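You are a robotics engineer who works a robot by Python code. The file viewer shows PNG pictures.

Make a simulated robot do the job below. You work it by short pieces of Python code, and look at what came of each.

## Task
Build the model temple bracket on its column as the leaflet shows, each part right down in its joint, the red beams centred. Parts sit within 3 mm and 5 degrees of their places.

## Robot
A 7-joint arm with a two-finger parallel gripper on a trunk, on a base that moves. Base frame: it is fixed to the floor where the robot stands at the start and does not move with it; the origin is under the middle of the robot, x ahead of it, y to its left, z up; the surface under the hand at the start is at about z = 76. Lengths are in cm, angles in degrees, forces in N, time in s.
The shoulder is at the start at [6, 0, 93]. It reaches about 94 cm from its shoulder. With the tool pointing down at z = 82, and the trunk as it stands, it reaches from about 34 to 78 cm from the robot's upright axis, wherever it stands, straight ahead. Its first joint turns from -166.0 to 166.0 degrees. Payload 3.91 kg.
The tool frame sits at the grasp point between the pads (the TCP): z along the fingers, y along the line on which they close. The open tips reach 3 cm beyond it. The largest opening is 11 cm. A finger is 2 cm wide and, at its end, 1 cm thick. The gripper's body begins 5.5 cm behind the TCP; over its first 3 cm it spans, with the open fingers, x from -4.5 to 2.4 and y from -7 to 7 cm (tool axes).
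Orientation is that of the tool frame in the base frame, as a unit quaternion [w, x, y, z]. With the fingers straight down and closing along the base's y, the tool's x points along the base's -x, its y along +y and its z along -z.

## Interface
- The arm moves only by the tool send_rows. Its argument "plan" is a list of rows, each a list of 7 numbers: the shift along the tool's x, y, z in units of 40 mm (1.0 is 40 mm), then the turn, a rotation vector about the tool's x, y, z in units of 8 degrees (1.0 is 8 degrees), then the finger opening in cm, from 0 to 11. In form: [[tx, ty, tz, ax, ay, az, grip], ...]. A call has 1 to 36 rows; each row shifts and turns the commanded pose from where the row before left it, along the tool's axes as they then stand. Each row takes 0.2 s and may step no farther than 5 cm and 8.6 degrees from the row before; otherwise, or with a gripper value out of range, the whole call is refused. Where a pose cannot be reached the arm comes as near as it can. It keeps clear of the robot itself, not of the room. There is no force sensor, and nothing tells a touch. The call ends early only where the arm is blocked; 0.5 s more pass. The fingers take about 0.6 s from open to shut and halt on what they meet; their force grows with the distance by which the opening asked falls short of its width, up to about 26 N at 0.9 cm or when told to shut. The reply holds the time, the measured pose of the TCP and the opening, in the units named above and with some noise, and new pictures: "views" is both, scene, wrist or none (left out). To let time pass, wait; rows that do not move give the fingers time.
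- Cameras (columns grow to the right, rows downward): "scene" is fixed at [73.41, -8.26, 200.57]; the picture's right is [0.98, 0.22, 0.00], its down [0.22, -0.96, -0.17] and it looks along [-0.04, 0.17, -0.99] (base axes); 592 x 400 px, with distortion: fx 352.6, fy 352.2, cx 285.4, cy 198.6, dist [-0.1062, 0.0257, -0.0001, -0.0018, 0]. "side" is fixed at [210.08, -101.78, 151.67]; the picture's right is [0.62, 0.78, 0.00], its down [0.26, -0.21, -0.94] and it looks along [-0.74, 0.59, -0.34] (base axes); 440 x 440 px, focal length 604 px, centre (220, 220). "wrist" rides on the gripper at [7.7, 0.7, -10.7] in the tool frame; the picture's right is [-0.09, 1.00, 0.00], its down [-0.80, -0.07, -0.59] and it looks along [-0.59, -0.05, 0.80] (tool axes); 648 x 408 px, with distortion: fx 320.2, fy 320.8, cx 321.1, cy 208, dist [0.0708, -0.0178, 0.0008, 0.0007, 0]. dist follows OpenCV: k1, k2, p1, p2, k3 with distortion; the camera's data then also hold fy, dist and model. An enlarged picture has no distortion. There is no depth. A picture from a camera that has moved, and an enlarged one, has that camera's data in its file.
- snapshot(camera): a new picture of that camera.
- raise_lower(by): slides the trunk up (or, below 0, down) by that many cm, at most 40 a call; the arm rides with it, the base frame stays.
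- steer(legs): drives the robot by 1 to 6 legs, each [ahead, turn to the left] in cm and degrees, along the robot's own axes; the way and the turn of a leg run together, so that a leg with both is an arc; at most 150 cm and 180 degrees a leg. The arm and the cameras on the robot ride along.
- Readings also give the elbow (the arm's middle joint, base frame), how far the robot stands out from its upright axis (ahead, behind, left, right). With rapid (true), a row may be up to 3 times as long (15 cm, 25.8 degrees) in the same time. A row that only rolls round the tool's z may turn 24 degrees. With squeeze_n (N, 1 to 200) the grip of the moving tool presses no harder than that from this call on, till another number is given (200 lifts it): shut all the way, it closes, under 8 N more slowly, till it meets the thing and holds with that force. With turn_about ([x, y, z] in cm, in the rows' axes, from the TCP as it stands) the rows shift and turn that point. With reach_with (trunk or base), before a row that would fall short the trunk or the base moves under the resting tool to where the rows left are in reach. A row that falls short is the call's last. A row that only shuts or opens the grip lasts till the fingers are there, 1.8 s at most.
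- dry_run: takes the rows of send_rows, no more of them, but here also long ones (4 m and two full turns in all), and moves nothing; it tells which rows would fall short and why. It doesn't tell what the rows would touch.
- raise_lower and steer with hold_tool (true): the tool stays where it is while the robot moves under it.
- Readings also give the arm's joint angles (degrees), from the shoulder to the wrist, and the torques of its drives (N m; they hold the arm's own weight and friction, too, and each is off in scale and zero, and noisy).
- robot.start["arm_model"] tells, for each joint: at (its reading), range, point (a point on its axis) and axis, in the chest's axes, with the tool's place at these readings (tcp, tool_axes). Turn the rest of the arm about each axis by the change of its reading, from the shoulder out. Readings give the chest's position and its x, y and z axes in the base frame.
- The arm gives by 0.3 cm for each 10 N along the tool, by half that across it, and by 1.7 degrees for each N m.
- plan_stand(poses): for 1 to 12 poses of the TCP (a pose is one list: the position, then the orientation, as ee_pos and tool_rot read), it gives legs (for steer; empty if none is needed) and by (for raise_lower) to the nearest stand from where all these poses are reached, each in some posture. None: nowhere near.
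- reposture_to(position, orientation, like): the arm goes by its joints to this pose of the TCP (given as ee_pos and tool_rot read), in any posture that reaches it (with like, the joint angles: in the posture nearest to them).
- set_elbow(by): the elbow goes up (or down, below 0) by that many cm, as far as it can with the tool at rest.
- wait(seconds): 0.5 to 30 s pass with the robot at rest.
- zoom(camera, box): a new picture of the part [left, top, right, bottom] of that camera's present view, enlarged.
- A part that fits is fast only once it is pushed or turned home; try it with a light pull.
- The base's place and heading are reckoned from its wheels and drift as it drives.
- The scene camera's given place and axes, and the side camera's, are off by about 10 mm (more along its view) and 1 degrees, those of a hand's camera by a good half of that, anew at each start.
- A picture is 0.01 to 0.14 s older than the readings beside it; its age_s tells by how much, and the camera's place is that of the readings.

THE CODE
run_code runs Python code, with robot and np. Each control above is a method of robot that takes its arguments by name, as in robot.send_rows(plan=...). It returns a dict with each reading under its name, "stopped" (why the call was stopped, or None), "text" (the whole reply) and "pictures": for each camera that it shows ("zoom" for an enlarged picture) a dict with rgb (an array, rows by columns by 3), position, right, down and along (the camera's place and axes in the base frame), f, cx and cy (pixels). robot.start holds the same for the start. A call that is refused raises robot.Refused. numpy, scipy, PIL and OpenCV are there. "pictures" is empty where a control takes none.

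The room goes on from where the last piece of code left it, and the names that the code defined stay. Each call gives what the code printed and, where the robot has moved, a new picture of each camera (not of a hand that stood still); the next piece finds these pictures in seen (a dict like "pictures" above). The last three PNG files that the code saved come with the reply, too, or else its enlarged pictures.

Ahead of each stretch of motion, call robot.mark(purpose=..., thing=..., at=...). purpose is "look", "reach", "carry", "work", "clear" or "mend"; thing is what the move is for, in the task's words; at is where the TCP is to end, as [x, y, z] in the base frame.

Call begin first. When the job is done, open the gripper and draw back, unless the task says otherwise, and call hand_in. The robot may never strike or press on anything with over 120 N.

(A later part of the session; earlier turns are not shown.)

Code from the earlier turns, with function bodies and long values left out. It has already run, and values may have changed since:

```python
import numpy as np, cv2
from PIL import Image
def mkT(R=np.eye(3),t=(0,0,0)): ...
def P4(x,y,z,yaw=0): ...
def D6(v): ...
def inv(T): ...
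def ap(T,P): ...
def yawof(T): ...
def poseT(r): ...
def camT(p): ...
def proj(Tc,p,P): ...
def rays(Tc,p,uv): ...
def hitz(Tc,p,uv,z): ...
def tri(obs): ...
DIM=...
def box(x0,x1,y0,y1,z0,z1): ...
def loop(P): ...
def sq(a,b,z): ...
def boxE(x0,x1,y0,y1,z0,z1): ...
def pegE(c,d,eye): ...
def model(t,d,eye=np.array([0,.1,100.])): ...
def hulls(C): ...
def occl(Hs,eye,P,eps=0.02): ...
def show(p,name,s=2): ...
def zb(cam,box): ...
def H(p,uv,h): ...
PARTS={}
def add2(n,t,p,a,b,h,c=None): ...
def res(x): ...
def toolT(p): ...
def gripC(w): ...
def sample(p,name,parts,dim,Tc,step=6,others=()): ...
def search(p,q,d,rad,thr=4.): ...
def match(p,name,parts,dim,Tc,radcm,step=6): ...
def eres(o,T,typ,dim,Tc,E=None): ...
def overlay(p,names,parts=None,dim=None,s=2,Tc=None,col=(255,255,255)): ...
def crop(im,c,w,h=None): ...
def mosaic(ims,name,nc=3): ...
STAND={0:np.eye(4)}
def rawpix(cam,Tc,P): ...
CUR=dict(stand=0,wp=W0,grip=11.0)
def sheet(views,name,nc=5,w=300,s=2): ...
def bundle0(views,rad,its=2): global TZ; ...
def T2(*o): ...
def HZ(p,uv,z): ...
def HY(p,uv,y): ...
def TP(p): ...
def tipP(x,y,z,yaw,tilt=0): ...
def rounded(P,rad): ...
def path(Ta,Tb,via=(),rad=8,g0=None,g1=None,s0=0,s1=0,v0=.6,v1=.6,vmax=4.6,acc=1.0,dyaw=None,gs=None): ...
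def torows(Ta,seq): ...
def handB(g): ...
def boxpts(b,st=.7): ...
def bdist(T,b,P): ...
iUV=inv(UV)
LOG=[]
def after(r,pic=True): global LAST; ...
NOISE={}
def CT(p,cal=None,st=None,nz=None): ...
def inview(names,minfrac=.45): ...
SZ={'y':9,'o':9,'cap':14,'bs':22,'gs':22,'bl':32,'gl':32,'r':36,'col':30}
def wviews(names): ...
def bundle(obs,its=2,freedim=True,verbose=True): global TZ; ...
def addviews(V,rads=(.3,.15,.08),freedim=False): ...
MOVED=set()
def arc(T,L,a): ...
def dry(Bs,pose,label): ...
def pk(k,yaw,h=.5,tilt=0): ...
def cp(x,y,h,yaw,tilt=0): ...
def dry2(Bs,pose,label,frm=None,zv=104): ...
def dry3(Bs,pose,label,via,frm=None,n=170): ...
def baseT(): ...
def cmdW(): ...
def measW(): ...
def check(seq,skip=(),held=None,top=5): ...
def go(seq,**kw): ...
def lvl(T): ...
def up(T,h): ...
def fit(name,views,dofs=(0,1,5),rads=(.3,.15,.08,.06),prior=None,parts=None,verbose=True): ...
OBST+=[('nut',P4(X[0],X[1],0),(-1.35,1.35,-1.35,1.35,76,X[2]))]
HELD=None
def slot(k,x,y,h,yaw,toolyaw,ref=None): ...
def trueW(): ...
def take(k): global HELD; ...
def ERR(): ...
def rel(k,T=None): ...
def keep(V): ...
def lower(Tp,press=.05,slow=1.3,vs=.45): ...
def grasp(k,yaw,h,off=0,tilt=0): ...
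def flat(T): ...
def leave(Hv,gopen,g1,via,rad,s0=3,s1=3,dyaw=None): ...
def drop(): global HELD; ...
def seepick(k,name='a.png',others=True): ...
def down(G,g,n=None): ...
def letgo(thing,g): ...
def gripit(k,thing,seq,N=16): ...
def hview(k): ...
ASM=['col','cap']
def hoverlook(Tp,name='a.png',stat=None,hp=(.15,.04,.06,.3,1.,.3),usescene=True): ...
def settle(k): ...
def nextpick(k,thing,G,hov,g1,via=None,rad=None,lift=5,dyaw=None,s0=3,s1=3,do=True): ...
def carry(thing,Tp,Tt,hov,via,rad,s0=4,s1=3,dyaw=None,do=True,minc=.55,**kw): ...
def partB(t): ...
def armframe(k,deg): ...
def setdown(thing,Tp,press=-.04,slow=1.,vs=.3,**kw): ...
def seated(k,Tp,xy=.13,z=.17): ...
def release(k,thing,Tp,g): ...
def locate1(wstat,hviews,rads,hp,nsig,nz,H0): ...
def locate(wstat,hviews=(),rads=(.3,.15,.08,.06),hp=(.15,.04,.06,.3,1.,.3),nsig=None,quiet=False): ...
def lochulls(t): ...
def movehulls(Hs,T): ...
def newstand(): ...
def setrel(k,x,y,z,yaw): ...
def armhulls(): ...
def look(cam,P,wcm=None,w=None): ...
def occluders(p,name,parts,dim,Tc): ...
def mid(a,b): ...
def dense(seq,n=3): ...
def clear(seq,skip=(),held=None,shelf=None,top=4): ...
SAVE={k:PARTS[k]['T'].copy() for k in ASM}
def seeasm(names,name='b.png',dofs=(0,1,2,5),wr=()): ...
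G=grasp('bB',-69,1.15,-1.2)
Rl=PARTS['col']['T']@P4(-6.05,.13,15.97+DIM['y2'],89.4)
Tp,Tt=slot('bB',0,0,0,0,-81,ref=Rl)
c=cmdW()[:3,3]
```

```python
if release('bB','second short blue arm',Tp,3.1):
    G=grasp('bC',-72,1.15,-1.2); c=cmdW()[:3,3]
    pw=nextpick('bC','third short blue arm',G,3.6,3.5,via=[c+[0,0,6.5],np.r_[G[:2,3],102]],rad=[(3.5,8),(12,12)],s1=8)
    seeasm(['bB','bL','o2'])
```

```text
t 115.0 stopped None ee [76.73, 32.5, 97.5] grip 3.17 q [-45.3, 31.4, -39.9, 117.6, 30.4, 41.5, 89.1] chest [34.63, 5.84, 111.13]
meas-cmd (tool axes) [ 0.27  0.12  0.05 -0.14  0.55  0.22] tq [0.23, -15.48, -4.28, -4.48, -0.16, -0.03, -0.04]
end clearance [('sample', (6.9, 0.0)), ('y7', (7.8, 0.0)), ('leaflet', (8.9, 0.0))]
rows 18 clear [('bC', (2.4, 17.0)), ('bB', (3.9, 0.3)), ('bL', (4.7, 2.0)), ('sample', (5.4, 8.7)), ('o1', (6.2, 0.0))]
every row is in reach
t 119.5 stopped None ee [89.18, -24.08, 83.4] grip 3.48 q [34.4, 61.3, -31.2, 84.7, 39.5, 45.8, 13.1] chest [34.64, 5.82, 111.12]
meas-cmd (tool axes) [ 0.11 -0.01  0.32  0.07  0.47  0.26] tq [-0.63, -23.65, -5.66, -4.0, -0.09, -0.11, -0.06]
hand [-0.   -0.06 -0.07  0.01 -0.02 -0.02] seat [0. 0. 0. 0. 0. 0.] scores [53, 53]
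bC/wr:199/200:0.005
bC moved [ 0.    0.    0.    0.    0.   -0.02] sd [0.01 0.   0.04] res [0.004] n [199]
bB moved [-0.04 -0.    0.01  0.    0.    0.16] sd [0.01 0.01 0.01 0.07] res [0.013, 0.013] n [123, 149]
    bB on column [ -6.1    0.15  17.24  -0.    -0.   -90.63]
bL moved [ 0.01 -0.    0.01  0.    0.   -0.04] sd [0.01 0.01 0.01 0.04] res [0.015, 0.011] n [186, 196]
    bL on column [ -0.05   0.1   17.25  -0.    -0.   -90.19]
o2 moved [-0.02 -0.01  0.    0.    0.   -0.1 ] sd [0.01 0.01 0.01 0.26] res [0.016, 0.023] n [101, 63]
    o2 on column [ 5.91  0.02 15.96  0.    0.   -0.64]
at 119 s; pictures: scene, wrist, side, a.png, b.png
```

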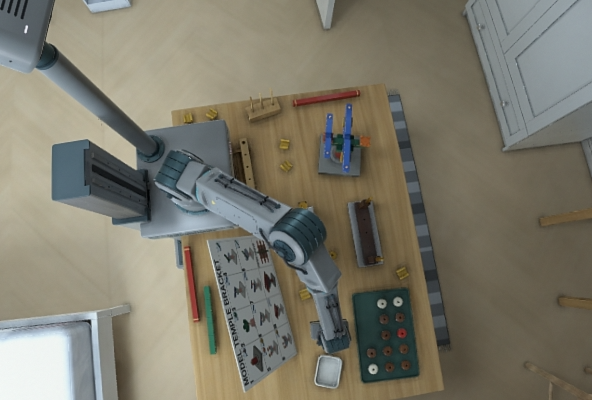

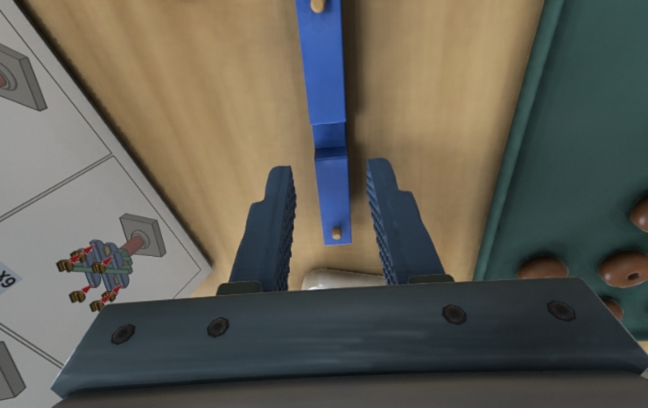

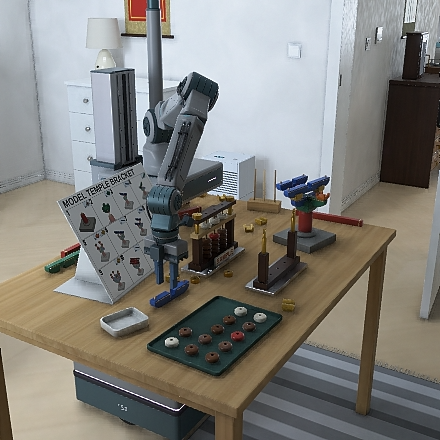

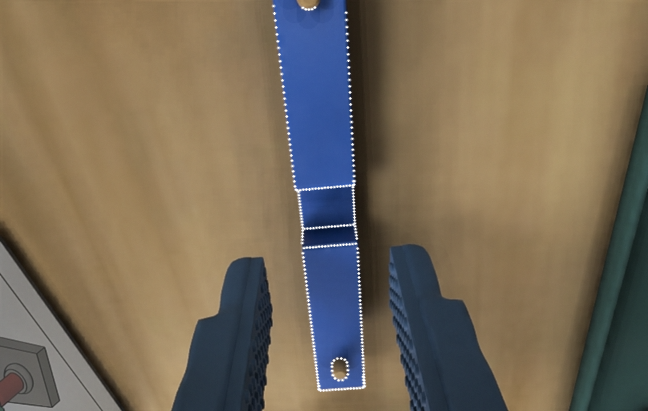

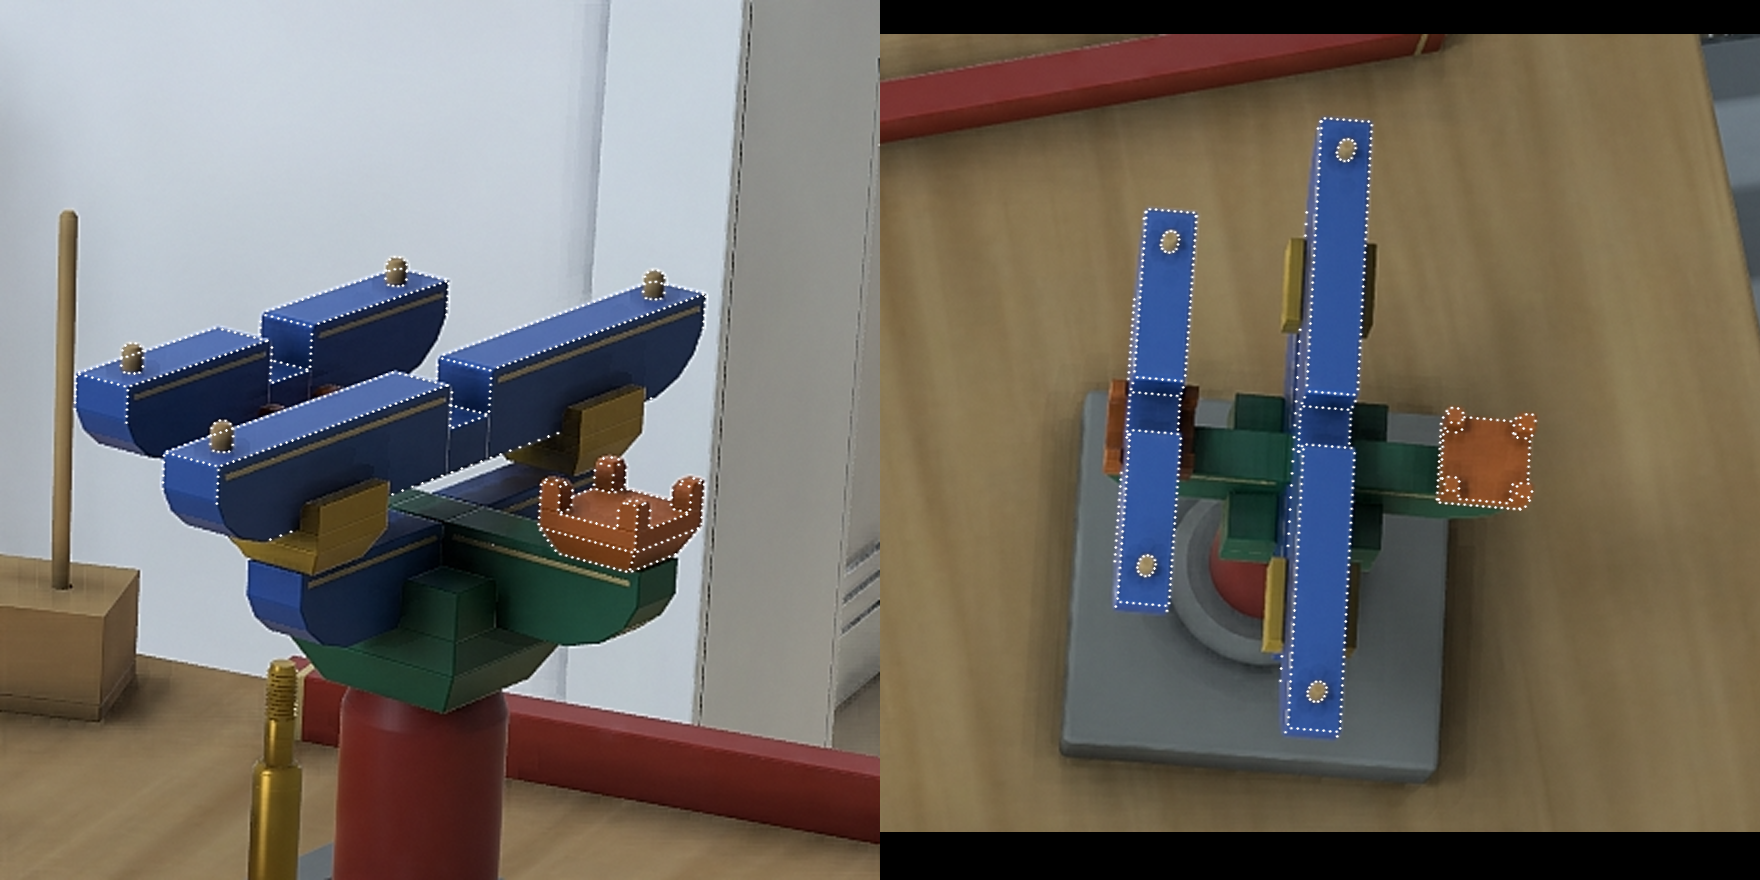

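```python
G=grasp('bC',-72,1.15,-1.2); pw=gripit('bC','third short blue arm',down(G,3.3),N=18)
Rl=PARTS['col']['T']@P4(5.92,.04,15.97+DIM['y2'],89.45)
Tp,Tt=slot('bC',0,0,0,0,-81,ref=Rl); c=cmdW()[:3,3]
out=carry('third short blue arm',Tp,Tt,1.7,[np.r_[c[:2]+[1,0],104.5],np.r_[Tt[:2,3]+[.5,0],104]],[(13,10),(9,5)],s0=12,hp=(.2,.04,.15,.3,1.,.3))
```

```text
t 121.9 stopped None ee [89.5, -23.91, 80.18] grip 1.76 q [35.3, 64.8, -29.6, 83.3, 40.5, 42.7, 12.4] chest [34.63, 5.82, 111.12]
meas-cmd (tool axes) [ 0.21  0.18  0.12  0.2   0.24 -0.13] tq [-0.31, -23.35, -5.87, -4.11, -0.17, -0.07, -0.02]
bC moved [-0.02  0.24  0.    0.    0.    0.39] sd [0.01 0.01 0.06] res [0.011] n [136]
in hand [-1.13  0.   -4.28  0.12  0.22  0.03]
rows 21 clear [('o2/held', (0.9, 20.0)), ('o2', (2.2, 20.0)), ('gS/held', (2.2, 20.0)), ('nut/held', (3.3, 0.0)), ('y7/held', (3.3, 0.0))]
every row is in reach
t 126.7 stopped None ee [88.47, 34.17, 99.15] grip 1.76 q [-34.5, 43.2, -39.8, 93.3, 32.2, 55.7, 86.9] chest [34.63, 5.84, 111.18]
meas-cmd (tool axes) [0.02 0.15 0.02 0.03 0.46 0.43] tq [-0.73, -19.39, -5.85, -5.18, -0.13, 0.07, 0.01]
hand [-0.08 -0.2   0.13  0.15  0.03 -0.51] seat [ 0.06  0.   -0.1   0.16 -0.05  0.03] scores [295, 292]
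o1/wr:221/223:0.019 bB/wr:178/178:0.025 bL/wr:132/132:0.024 cap/wr:170/170:0.020 o2/wr:123/123:0.014 bC/wr:135/135:0.012 bC/si:112/113:0.016 bC/sc:62/64:0.021
bC vs slot [-0.04 -0.06  1.66 -0.33  0.44  0.05]  on column [ 5.86  0.08 18.89]
at 127 s; pictures: scene, wrist, side, a.png
```

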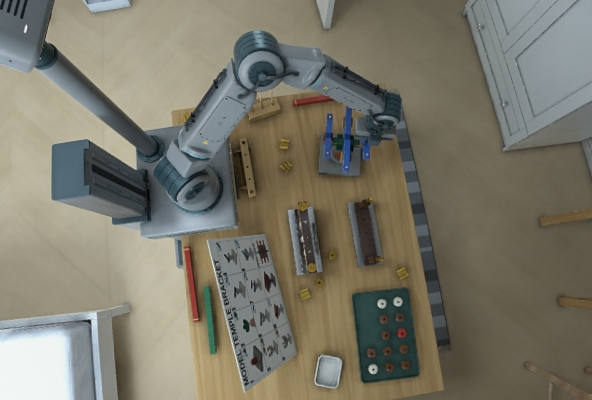

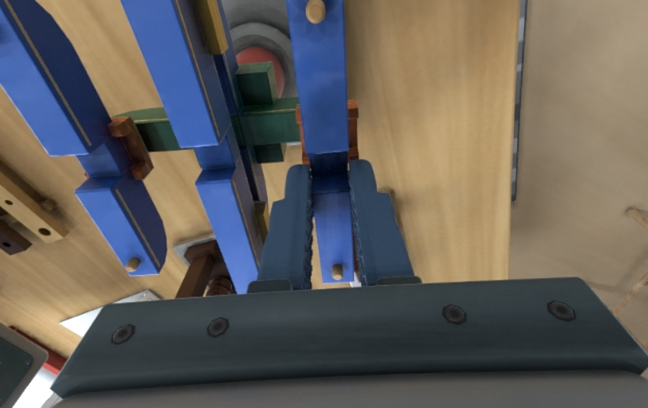

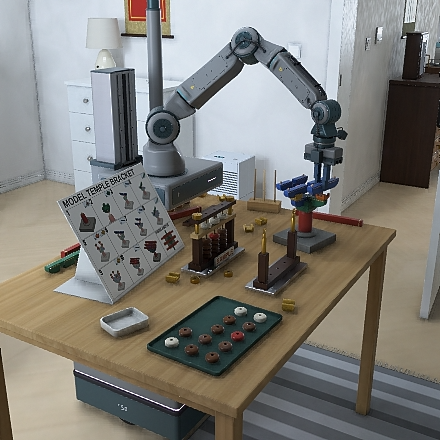

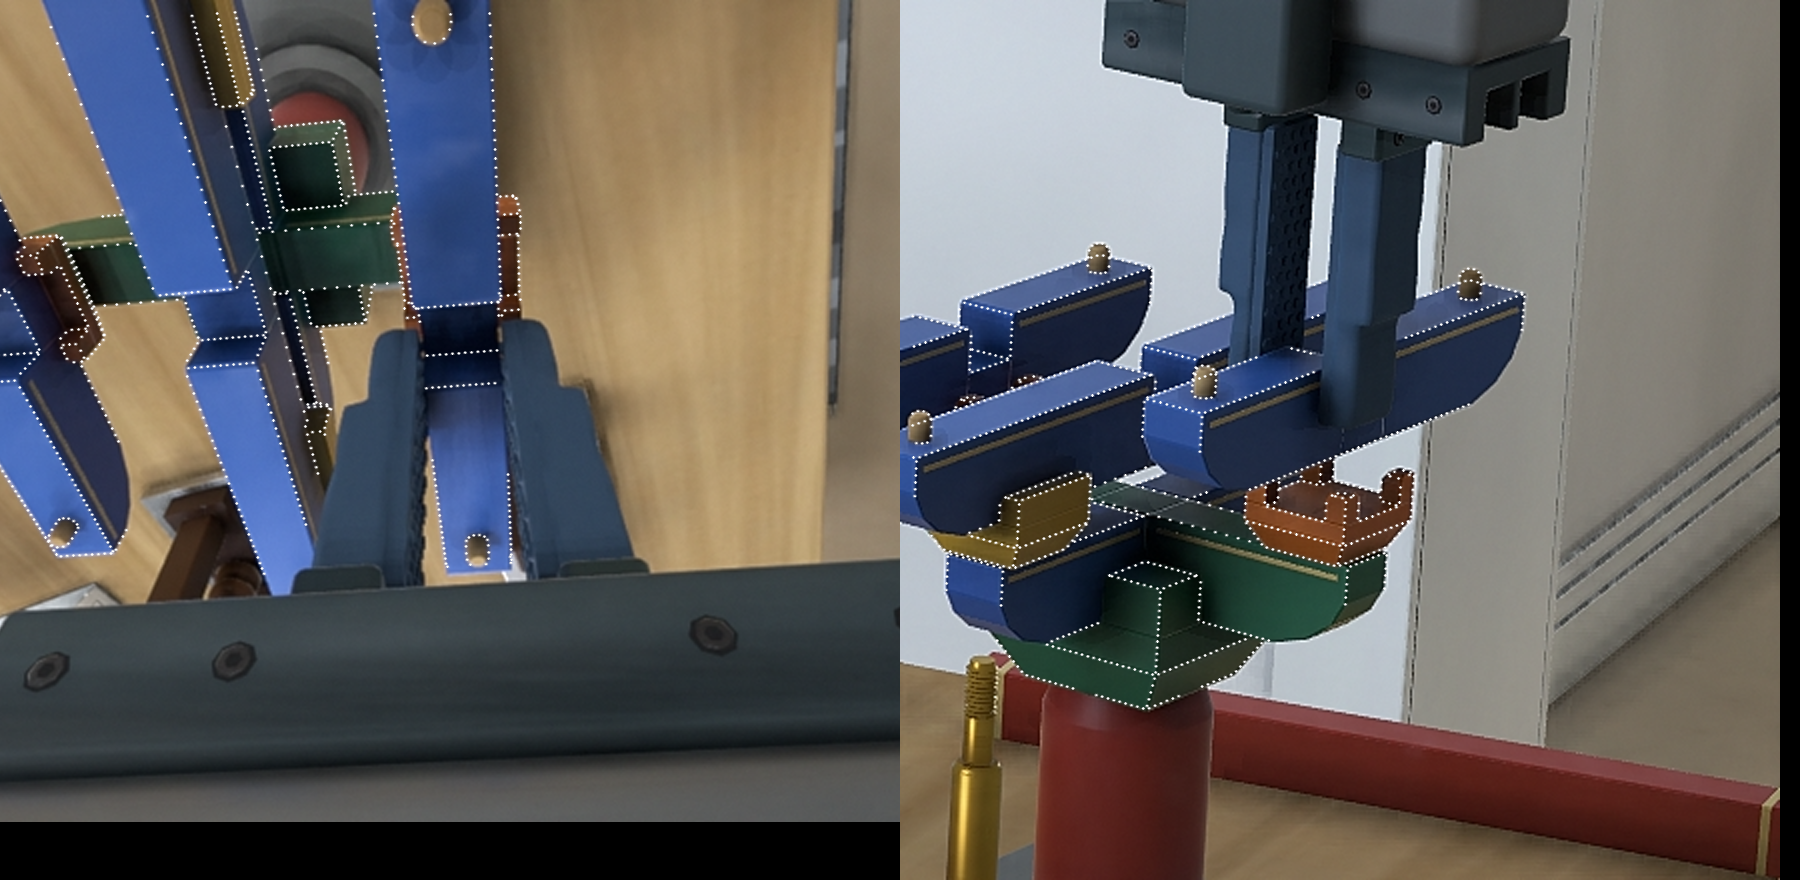

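```python
src9=r'''
def joint(views,free,rads=(.15,.08,.06),psig=(.06,.06,.03,.15,.15,.4),hp=(.1,.03,.08,.3,.6,.3),nsig=(.12,.12,.12,.07,.07,.07)):
    """views: (picture, part). Solves the hand's pose, the held part's seat and the poses of the parts in free together."""
    k=len(LOG); M=measW(); nz=NOISE.get(k,np.zeros(6)).copy(); hk=HELD[0] if HELD else None
    names=list(free)+([hk] if hk else []); T0={n:PARTS[n]['T'].copy() for n in free}; x=np.r_[nz,np.zeros(6*len(names))]
    sig=np.r_[nsig,np.concatenate([hp if n==hk else psig for n in names])]; c_=mkT(t=(0,0,2.5))
    def PT(n,x):
        if n not in names: return PARTS[n]['T']
        v=x[6+6*names.index(n):][:6]
        return M@D6(x[:6])@c_@D6(v)@inv(c_)@HELD[1] if n==hk else T0[n]@D6(v)
    for rad in rads:
        NOISE[k]=x[:6].copy()
        for n in names: PARTS[n]['T']=PT(n,x)
        obs=[m for m in(match(p,n,PARTS,DIM,CT(p),rad,5) for p,n in views) if m]
        for it in range(2):
            A=np.diag(1/sig**2); b=-x/sig**2; med=[]
            for m in obs:
                p=m['p']; n=m['name']; t=PARTS[n]['t']; E=model(t,DIM,ap(inv(PT(n,x)),CT(p)[:3,3]))[1]; now=p['cam']=='wrist' and p['k']==k
                f=lambda x:eres(m,PT(n,x),t,DIM,CT(p,nz=x[:6]) if now else CT(p),E)
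                I=(list(range(6)) if now or n==hk else [])+(list(range(6+6*names.index(n),12+6*names.index(n))) if n in names else [])
                if not I: continue
                r=f(x); J=np.array([(f(x+1e-3*np.eye(len(x))[j])-r)/1e-3 for j in I]).T
                sg=max(.5,.02*m['sc']); c=max(sg,rad*m['sc']*.4); w=m['w']/(1+(r/c)**2)/sg**2*min(1,25/len(r))
                A[np.ix_(I,I)]+=J.T@(J*w[:,None]); b[I]-=J.T@(w*r); med.append('%s/%s:%d:%.3f'%(n,p['cam'][:2],len(r),np.median(abs(r))/m['sc']))
            x=x+np.linalg.solve(A,b)
    NOISE[k]=x[:6].copy()
    for n in names: PARTS[n]['T']=PT(n,x)
    if hk: HELD[1]=inv(M@D6(x[:6]))@PARTS[hk]['T']
    print('hand',x[:6].round(2),' '.join(med))
    for n in names:
        T=inv(PARTS['col']['T'])@PARTS[n]['T']; print('  ',n,T[:3,3].round(2),'yaw',round((yawof(T)+45)%90-45,2),'lean',np.degrees(T[:2,2]).round(2))
def survey(free,extra=(),w=22):
    cc=ap(PARTS['col']['T'],[0,0,17]); ps=look('side',cc+[0,0,1],w); pS=look('scene',cc,w*1.6); pw=look('wrist',cc,w=648)
    al=list(free)+([HELD[0]] if HELD else [])
    V=[(p,n) for p in(ps,pS,pw) for n in al]+[(pw,n) for n in ASM if n not in free]+wviews(inview([n for n in PARTS if n not in MOVED and n!='col'],.4))+list(extra)
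    joint(V,free); return pw,ps,pS
```

```text
Traceback (most recent call last):
  File "code68", line 2
    src9=r'''
         ^
SyntaxError: unterminated triple-quoted string literal (detected at line 37)
at 127 s; pictures: none, as the robot has not moved
```

```python
def joint(views,free,rads=(.15,.08,.06),psig=(.06,.06,.03,.15,.15,.4),hp=(.1,.03,.08,.3,.6,.3),nsig=(.12,.12,.12,.07,.07,.07)):
    k=len(LOG); M=measW(); nz=NOISE.get(k,np.zeros(6)).copy(); hk=HELD[0] if HELD else None
    names=list(free)+([hk] if hk else []); T0={n:PARTS[n]['T'].copy() for n in free}; x=np.r_[nz,np.zeros(6*len(names))]
    sig=np.r_[nsig,np.concatenate([hp if n==hk else psig for n in names])]; c_=mkT(t=(0,0,2.5))
    def PT(n,x):
        if n not in names: return PARTS[n]['T']
        v=x[6+6*names.index(n):][:6]
        return M@D6(x[:6])@c_@D6(v)@inv(c_)@HELD[1] if n==hk else T0[n]@D6(v)
    for rad in rads:
        NOISE[k]=x[:6].copy()
        for n in names: PARTS[n]['T']=PT(n,x)
        obs=[m for m in(match(p,n,PARTS,DIM,CT(p),rad,5) for p,n in views) if m]
        for it in range(2):
            A=np.diag(1/sig**2); b=-x/sig**2; med=[]
            for m in obs:
                p=m['p']; n=m['name']; t=PARTS[n]['t']; E=model(t,DIM,ap(inv(PT(n,x)),CT(p)[:3,3]))[1]; now=p['cam']=='wrist' and p['k']==k
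                f=lambda x:eres(m,PT(n,x),t,DIM,CT(p,nz=x[:6]) if now else CT(p),E)
                I=(list(range(6)) if now or n==hk else [])+(list(range(6+6*names.index(n),12+6*names.index(n))) if n in names else [])
                if not I: continue
                r=f(x); J=np.array([(f(x+1e-3*np.eye(len(x))[j])-r)/1e-3 for j in I]).T
                sg=max(.5,.02*m['sc']); c=max(sg,rad*m['sc']*.4); w=m['w']/(1+(r/c)**2)/sg**2*min(1,25/len(r))
                A[np.ix_(I,I)]+=J.T@(J*w[:,None]); b[I]-=J.T@(w*r); med.append('%s/%s:%d:%.3f'%(n,p['cam'][:2],len(r),np.median(abs(r))/m['sc']))
            x=x+np.linalg.solve(A,b)
    NOISE[k]=x[:6].copy()
    for n in names: PARTS[n]['T']=PT(n,x)
    if hk: HELD[1]=inv(M@D6(x[:6]))@PARTS[hk]['T']
    print('hand',x[:6].round(2),' '.join(med))
    for n in names:
        T=inv(PARTS['col']['T'])@PARTS[n]['T']; print('  ',n,T[:3,3].round(2),'yaw',round((yawof(T)+45)%90-45,2),'lean',np.degrees(T[:2,2]).round(2))
def survey(free,extra=(),w=22):
    cc=ap(PARTS['col']['T'],[0,0,17]); ps=look('side',cc+[0,0,1],w); pS=look('scene',cc,w*1.6); pw=look('wrist',cc,w=648)
    al=list(free)+([HELD[0]] if HELD else [])
    V=[(p,n) for p in(ps,pS,pw) for n in al]+[(pw,n) for n in ASM if n not in free]+wviews(inview([n for n in PARTS if n not in MOVED and n!='col'],.4))+list(extra)
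    joint(V,free); return pw,ps,pS
pw,ps,pS=survey(['cap','bA','gS','o1','o2','y5','y6','bL','bB'])
Image.fromarray(overlay(pw,ASM+['bC'],s=3)[:900,:1300]).save('a.png')
```

```text
hand [-0.08 -0.19  0.08  0.12  0.07 -0.32] cap/si:84:0.019 bA/si:36:0.020 gS/si:45:0.017 o1/si:6:0.025 o2/si:92:0.017 y6/si:57:0.023 bL/si:111:0.012 bB/si:129:0.014 bC/si:111:0.019 cap/sc:68:0.030 bA/sc:26:0.013 gS/sc:46:0.023 o1/sc:44:0.027 o2/sc:22:0.024 y5/sc:17:0.016 y6/sc:46:0.016 bL/sc:145:0.014 bB/sc:142:0.013 bC/sc:58:0.019 cap/wr:56:0.017 bA/wr:38:0.020 gS/wr:39:0.017 o1/wr:54:0.026 o2/wr:29:0.015 y5/wr:33:0.010 y6/wr:18:0.019 bL/wr:134:0.025 bB/wr:175:0.019 bC/wr:140:0.015 col/wr:5:0.037
   cap [-0.02  0.03 10.97] yaw -0.49 lean [-0.03  0.05]
   bA [-0.    0.04 13.36] yaw -0.52 lean [0.03 0.  ]
   gS [-0.04  0.05 13.36] yaw -0.84 lean [-0.02  0.  ]
   o1 [-6.05  0.18 15.98] yaw -0.67 lean [-0.03  0.03]
   o2 [ 5.91  0.   15.97] yaw -0.6 lean [-0.01 -0.01]
   y5 [ 0.03  6.01 15.95] yaw -0.7 lean [-0.03 -0.01]
   y6 [-0.04 -6.02 15.99] yaw -0.19 lean [-0.05  0.01]
   bL [-0.04  0.08 17.25] yaw -0.22 lean [-0.01  0.08]
   bB [-6.1   0.16 17.24] yaw -0.69 lean [-0.03  0.09]
   bC [ 5.86  0.06 18.9 ] yaw -0.61 lean [ 0.47 -0.47]
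at 127 s; pictures: a.png
```

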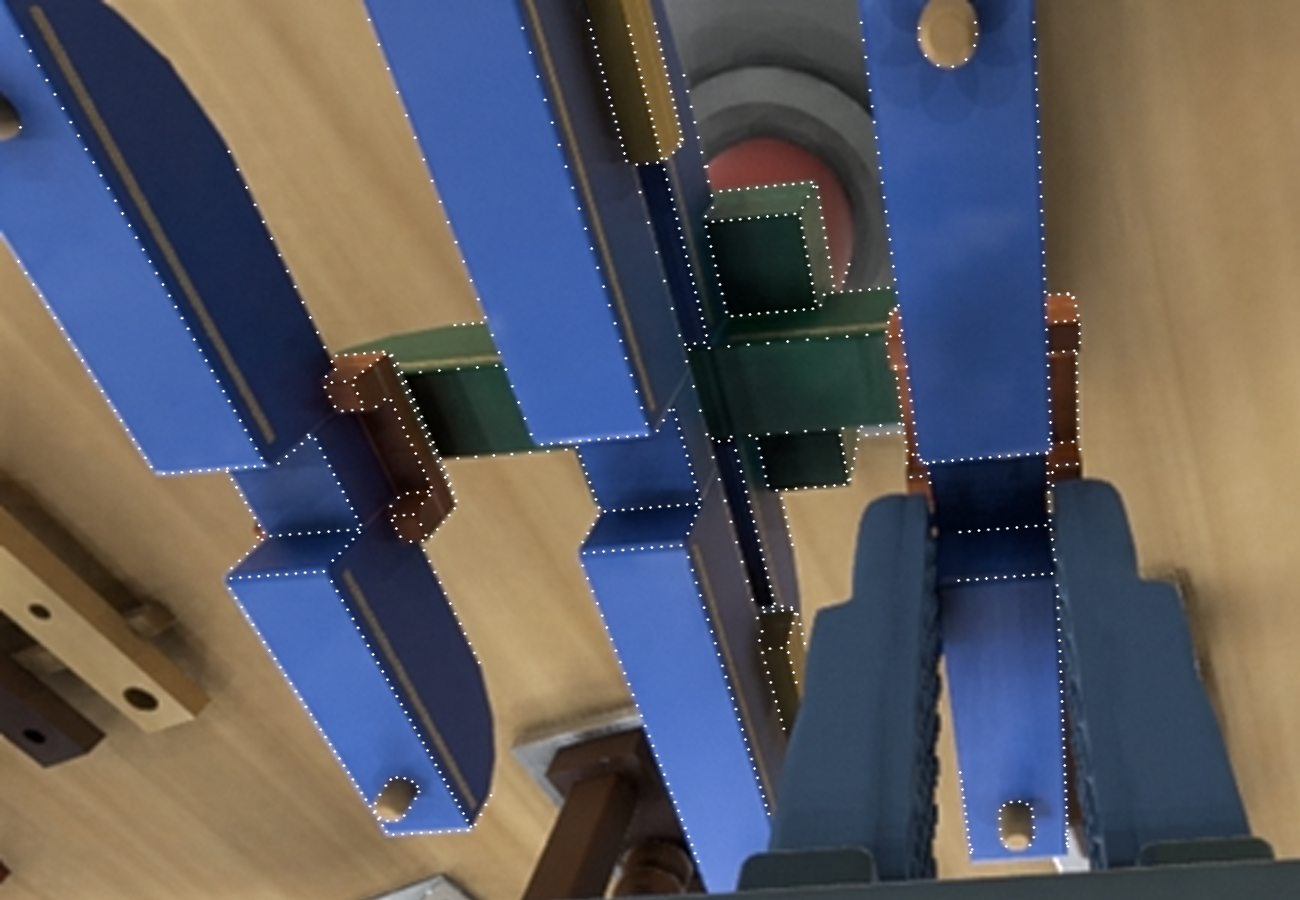

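```python
NSIG=[.12,.12,.12,.1,.1,.2]
for k in ASM[1:]: PARTS[k]['T']=flat(PARTS[k]['T'])
Rl=PARTS['col']['T']@P4(5.91,.01,15.97+DIM['y2'],89.4); Tp,Tt=slot('bC',0,0,0,0,-81,ref=Rl)
out=setdown('third short blue arm',Tp,.01,slow=1.,vs=.3)
```

```text
t 128.3 stopped None ee [88.52, 34.26, 97.38] grip 1.76 q [-34.3, 44.6, -39.1, 94.0, 32.9, 53.4, 86.6] chest [34.63, 5.84, 111.18]
meas-cmd (tool axes) [-0.02  0.19  0.12  0.05  0.47  0.44] tq [-0.46, -19.97, -5.71, -5.1, -0.21, 0.0, 0.04]
hand [-0.05 -0.19 -0.05  0.07 -0.01 -0.05] seat [ 0.03 -0.   -0.02  0.05 -0.05  0.05] scores [379, 378]
o1/wr:221/223:0.012 y5/wr:90/90:0.010 bB/wr:153/153:0.024 bL/wr:133/133:0.021 cap/wr:172/173:0.013 o2/wr:100/100:0.006 bC/wr:135/135:0.014 bC/si:104/105:0.016 bC/sc:63/64:0.020
bC vs slot [-0.    0.04  0.04 -0.03 -0.11 -0.33]  on column [ 5.95  0.01 17.27]
at 128 s; pictures: scene, wrist, side, a.png
```

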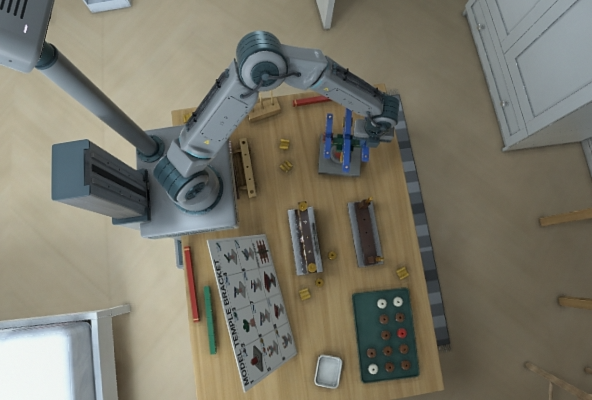

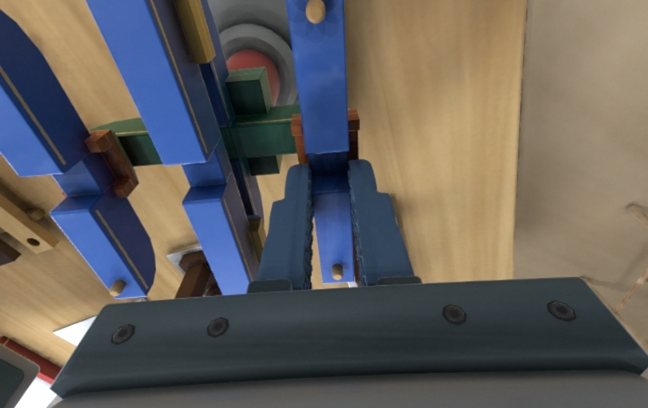

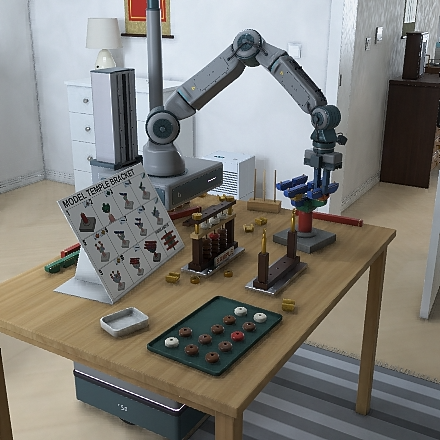

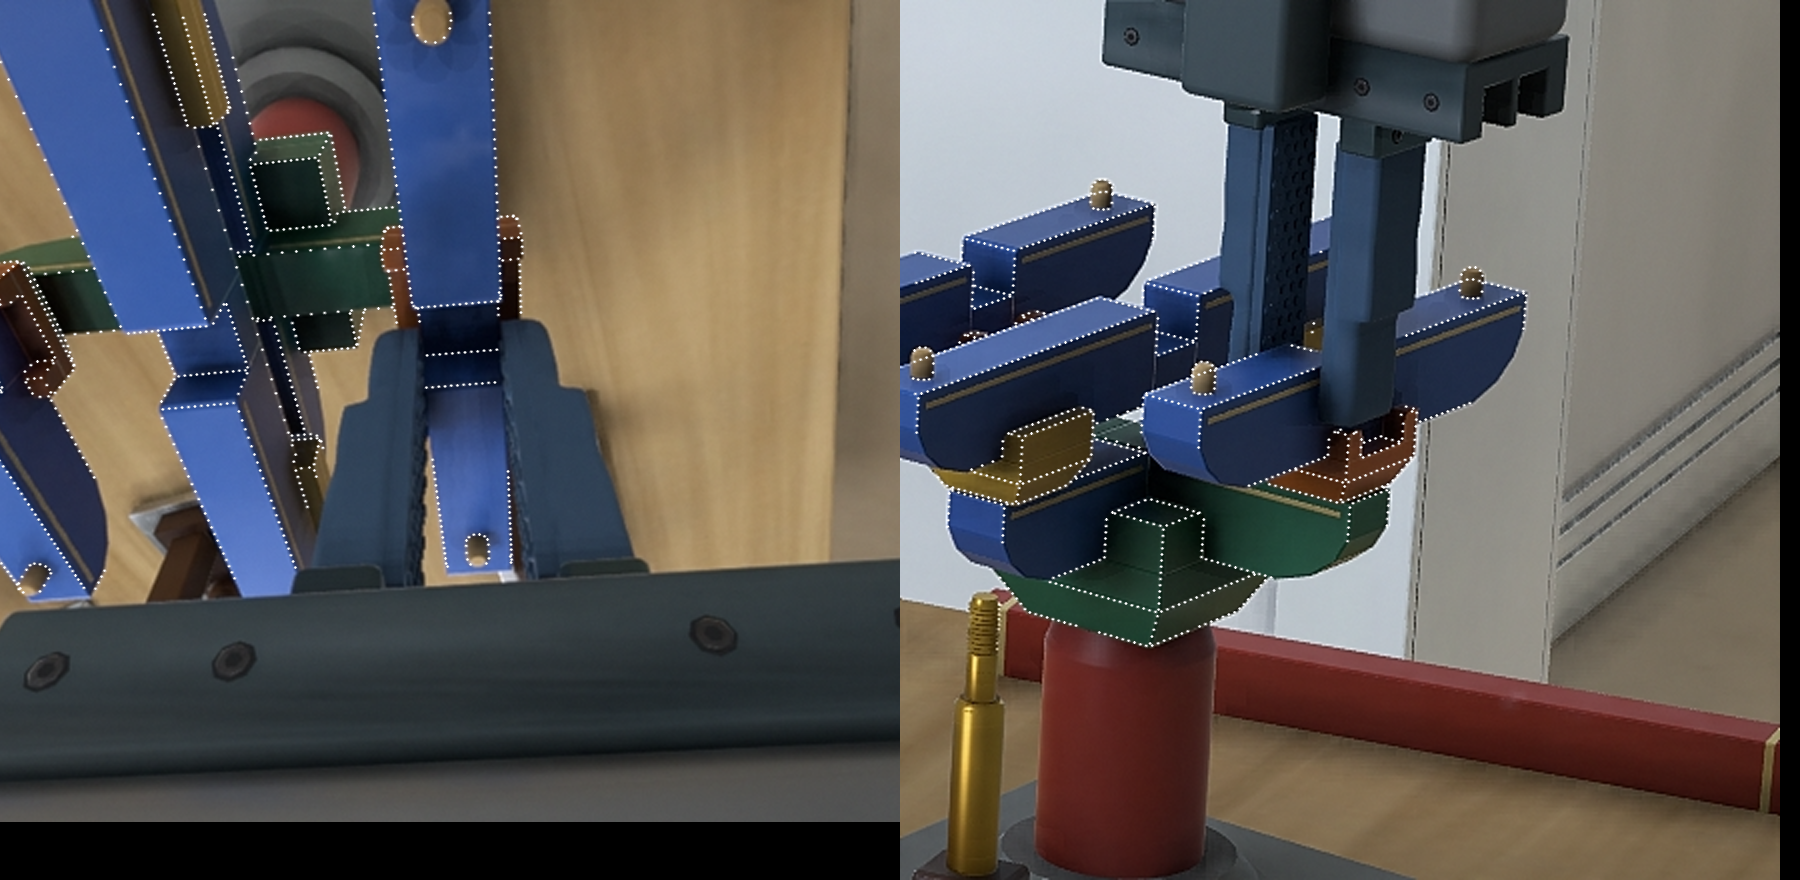

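```python
def armclear(el=None,T=None,names=('leaflet',)):
    el=ap(STAND[CUR['stand']],LAST['elbow']) if el is None else el; wr=ap(measW() if T is None else T,[0,0,-20.5])
    P=np.linspace(wr,el,40); return [(k,round(bdist(To,b,P),1)) for k,To,b in OBST if k in names]
def swivel():
    sh=ap(baseT(),[6,0,0]); el=ap(STAND[CUR['stand']],LAST['elbow']); wr=ap(measW(),[0,0,-20.5]); a=(wr-sh)/np.linalg.norm(wr-sh)
    l=np.cross([0,0,1],a); l/=np.linalg.norm(l); u=np.cross(a,l); return np.degrees(np.arctan2((el-sh)@l,(el-sh)@u))
def elbowat(T,sw):
    sh=ap(baseT(),[6,0,0]); wr=ap(T,[0,0,-20.5]); d=np.linalg.norm(wr-sh); a=(wr-sh)/d; l=np.cross([0,0,1],a); l/=np.linalg.norm(l); u=np.cross(a,l)
    x=(38.2**2-35.2**2+d*d)/(2*d); return sh+a*x+np.sqrt(max(38.2**2-x*x,0))*(np.sin(np.radians(sw))*l+np.cos(np.radians(sw))*u)
if release('bC','third short blue arm',Tp,3.1):
    G=grasp('gL',-69,.9,-3.); c=cmdW()[:3,3]; print('swivel now',swivel())
    for sw in(0,15,30,45): print(sw,armclear(elbowat(G,sw),G))
    Hh=G.copy(); Hh[2,3]=104
    seq=path(cmdW(),Hh,via=[c+[0,0,8],ap(iUV,[70,-36,110]),np.r_[G[:2,3],110.5]],rad=[(5,8),(14,14),(7,5)],g0=3.1,g1=3.4,s0=4,s1=6,v0=.7,v1=1.)
    print(clear([(Hh,3.4),(up(G,15),3.4),(up(G,8),3.4),(G,3.4)],['gL'],None,baseT(),4)); check(seq[2:]); check(seq)
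```

```text
t 128.9 stopped None ee [88.52, 34.29, 97.38] grip 3.15 q [-34.3, 44.6, -39.1, 94.0, 32.9, 53.4, 86.6] chest [34.63, 5.84, 111.18]
meas-cmd (tool axes) [-0.    0.19  0.13  0.05  0.46  0.43] tq [-0.17, -20.05, -6.02, -4.98, -0.15, -0.05, 0.02]
swivel now 26.222157830981942
0 [('leaflet', np.float64(10.3))]
15 [('leaflet', np.float64(9.4))]
30 [('leaflet', np.float64(8.1))]
45 [('leaflet', np.float64(6.4))]
[('r3', (2.1, 3.0)), ('gusset', (3.9, 1.7)), ('leaflet', (4.1, 1.3)), ('shelf', (21.8, 2.3))]
rows 21 clear [('leaflet', (4.7, 14.7)), ('bC', (5.0, 0.0)), ('bL', (5.4, 0.0)), ('o2', (6.8, 0.0)), ('y6', (7.1, 0.0))]
every row is in reach
rows 23 clear [('bC', (0.6, 0.0)), ('o2', (1.7, 0.0)), ('bL', (2.5, 0.0)), ('gS', (3.3, 0.0)), ('y6', (3.5, 0.0))]
every row is in reach
at 129 s; pictures: scene, wrist, side
```

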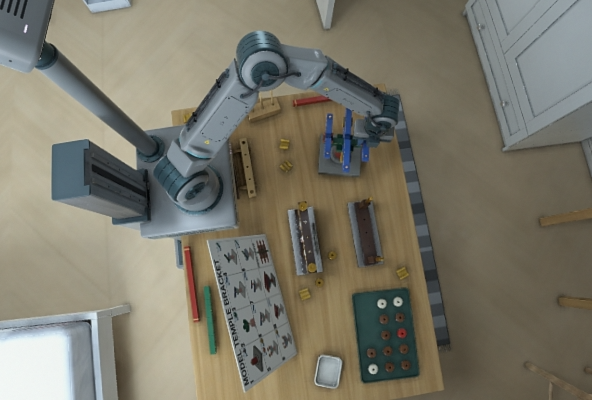

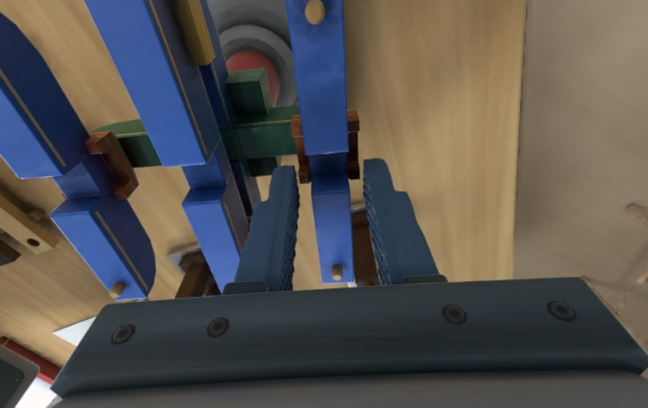

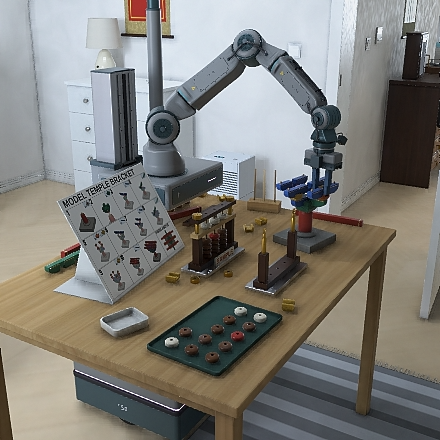

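```python
Hh=up(G,11)
seq=path(cmdW(),Hh,via=[c+[0,0,8],ap(iUV,[70,-36,110]),np.r_[G[:2,3],110.5]],rad=[(5,8),(14,14),(7,7)],g0=3.1,g1=3.4,s0=4,s1=18,v0=.7,v1=1.)
if check(seq[2:]) and 'every' in robot.dry_run(plan=torows(cmdW(),seq+[(G,3.4)]))['text']:
    robot.mark(purpose='reach',thing='long green arm',at=G[:3,3].tolist()); go(seq)
    sw=swivel(); print('swivel',sw,armclear(),armclear(elbowat(G,sw),G))
    pw=seepick('gL')
    seeasm(['bB','bL','bC'])
```

```text
rows 24 clear [('gusset', (3.9, 22.3)), ('leaflet', (4.1, 23.0)), ('bC', (5.0, 0.0)), ('bL', (5.3, 0.0)), ('o2', (6.8, 0.0))]
every row is in reach
t 134.6 stopped None ee [52.44, -34.93, 90.61] grip 3.35 q [63.7, 41.7, -39.4, 117.0, 44.3, 37.3, -42.5] chest [34.79, 5.82, 111.01]
meas-cmd (tool axes) [ 0.17  0.01  0.19 -0.2   0.39  0.05] tq [-0.58, -17.6, -5.47, -3.04, -0.16, -0.08, -0.05]
swivel 24.622176190039514 [('leaflet', np.float64(13.8))] [('leaflet', np.float64(8.6))]
hand [-0.03  0.01  0.01 -0.   -0.01  0.  ] seat [0. 0. 0. 0. 0. 0.] scores [55, 55]
gL/wr:60/60:0.004
gL moved [-0. -0.  0.  0.  0.  0.] sd [0.02 0.01 0.06] res [0.004] n [60]
bB moved [0.01 0.01 0.   0.   0.   0.2 ] sd [0.01 0.01 0.01 0.07] res [0.012, 0.014] n [121, 145]
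    bB on column [ -6.09   0.14  17.24  -0.    -0.   -90.49]
bL moved [-0.02 -0.01 -0.01  0.    0.    0.04] sd [0.01 0.01 0.01 0.04] res [0.015, 0.012] n [172, 193]
    bL on column [ -0.05   0.1   17.25  -0.    -0.   -90.18]
bC moved [-0.04  0.    0.02  0.    0.    0.02] sd [0.01 0.01 0.01 0.07] res [0.017, 0.017] n [141, 143]
    bC on column [  5.95   0.05  17.24  -0.    -0.   -90.91]
at 135 s; pictures: scene, wrist, side, a.png, b.png
```

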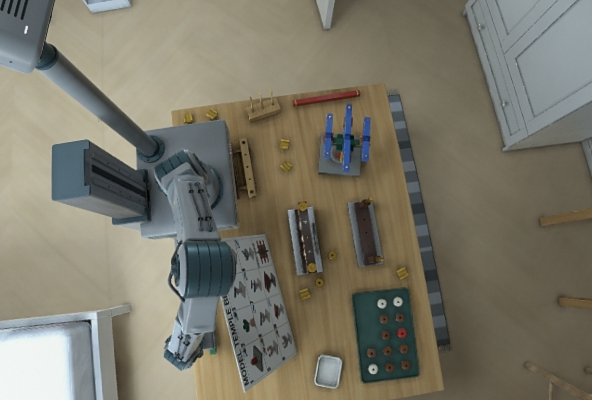

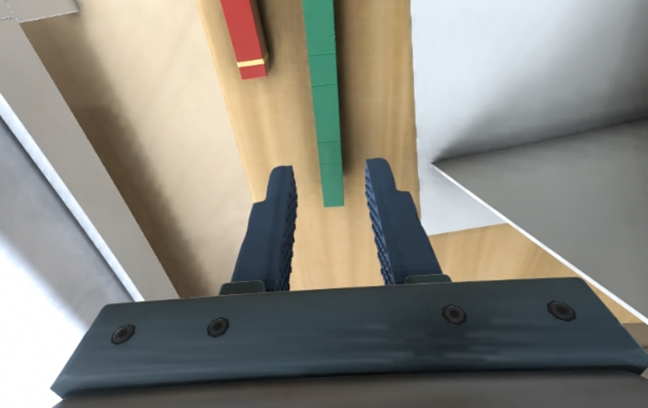

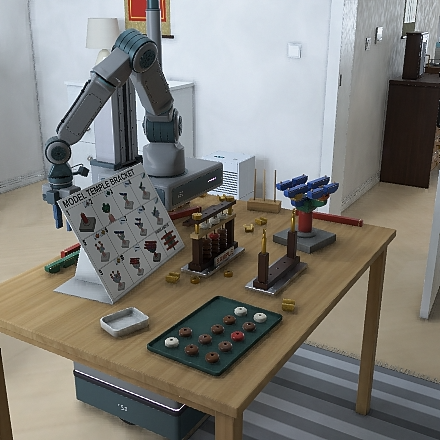

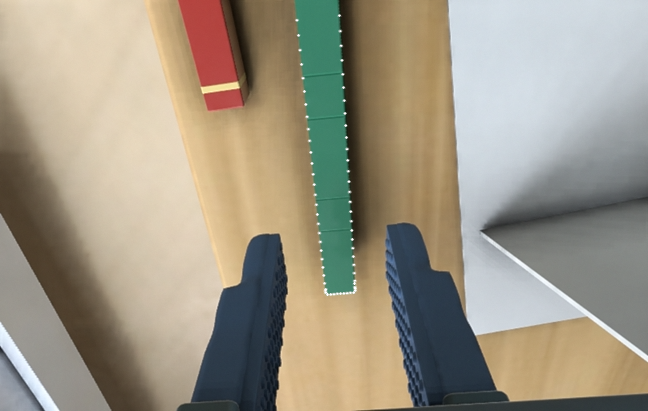

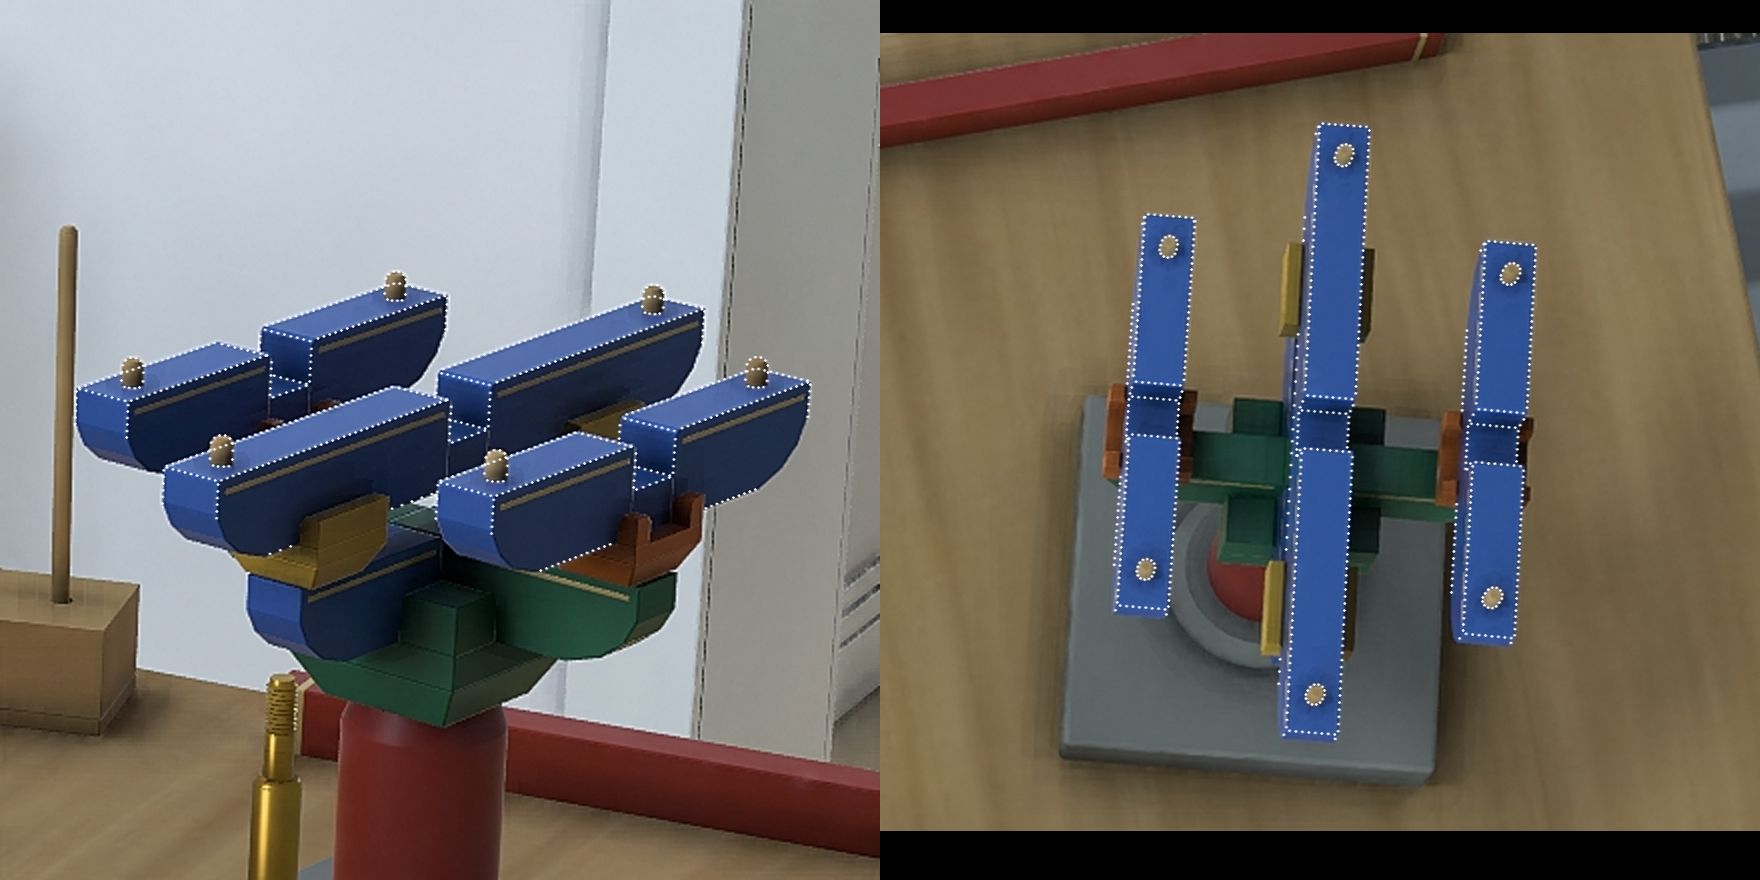

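```python
G=grasp('gL',-69,.9,-3.); Gc=G@inv(ERR())
seq=path(cmdW(),Gc,via=[up(Gc,7)[:3,3]],rad=[(3,3)],g0=3.4,g1=3.4,s1=6,v0=.8,v1=.5,vmax=3,acc=.6); seq+=[(Gc,3.4),(Gc,0)]
pw=gripit('gL','long green arm',seq,N=22); print(swivel(),armclear())
Rg=PARTS['col']['T']@P4(-.063,.097,17.245,-.45)
Tp,Tt=slot('gL',0,0,0,0,8.6,ref=Rg); c=cmdW()[:3,3]
VIA=[np.r_[c[:2],111],ap(iUV,[70,-37,111]),np.r_[Tt[:2,3],106]]; RAD=[(5,5),(14,14),(8,4.5)]
seq=carry('long green arm',Tp,Tt,3.5,VIA,RAD,s0=33,s1=10,do=False)
```

```text
t 137.4 stopped None ee [52.63, -34.89, 79.82] grip 1.74 q [73.4, 53.2, -26.1, 114.5, 54.9, 25.2, -51.3] chest [34.82, 5.82, 111.01]
meas-cmd (tool axes) [0.18 0.08 0.07 0.01 0.29 0.11] tq [-0.25, -19.03, -5.51, -2.09, -0.24, 0.03, -0.01]
gL moved [-0.    0.04  0.    0.    0.   -0.09] sd [2.   0.   0.06] res [0.006] n [33]
in hand [-2.97 -0.01 -4.02  0.22  0.09 -0.03]
20.932528921096793 [('leaflet', np.float64(8.9))]
rows 28 clear [('bB/held', (0.9, 27.0)), ('bL/held', (0.9, 27.0)), ('bC/held', (0.9, 27.0)), ('bL', (2.2, 27.0)), ('bC', (2.3, 27.0))]
every row is in reach
not moved
at 137 s; pictures: scene, wrist, side, 651_zoom.png
```

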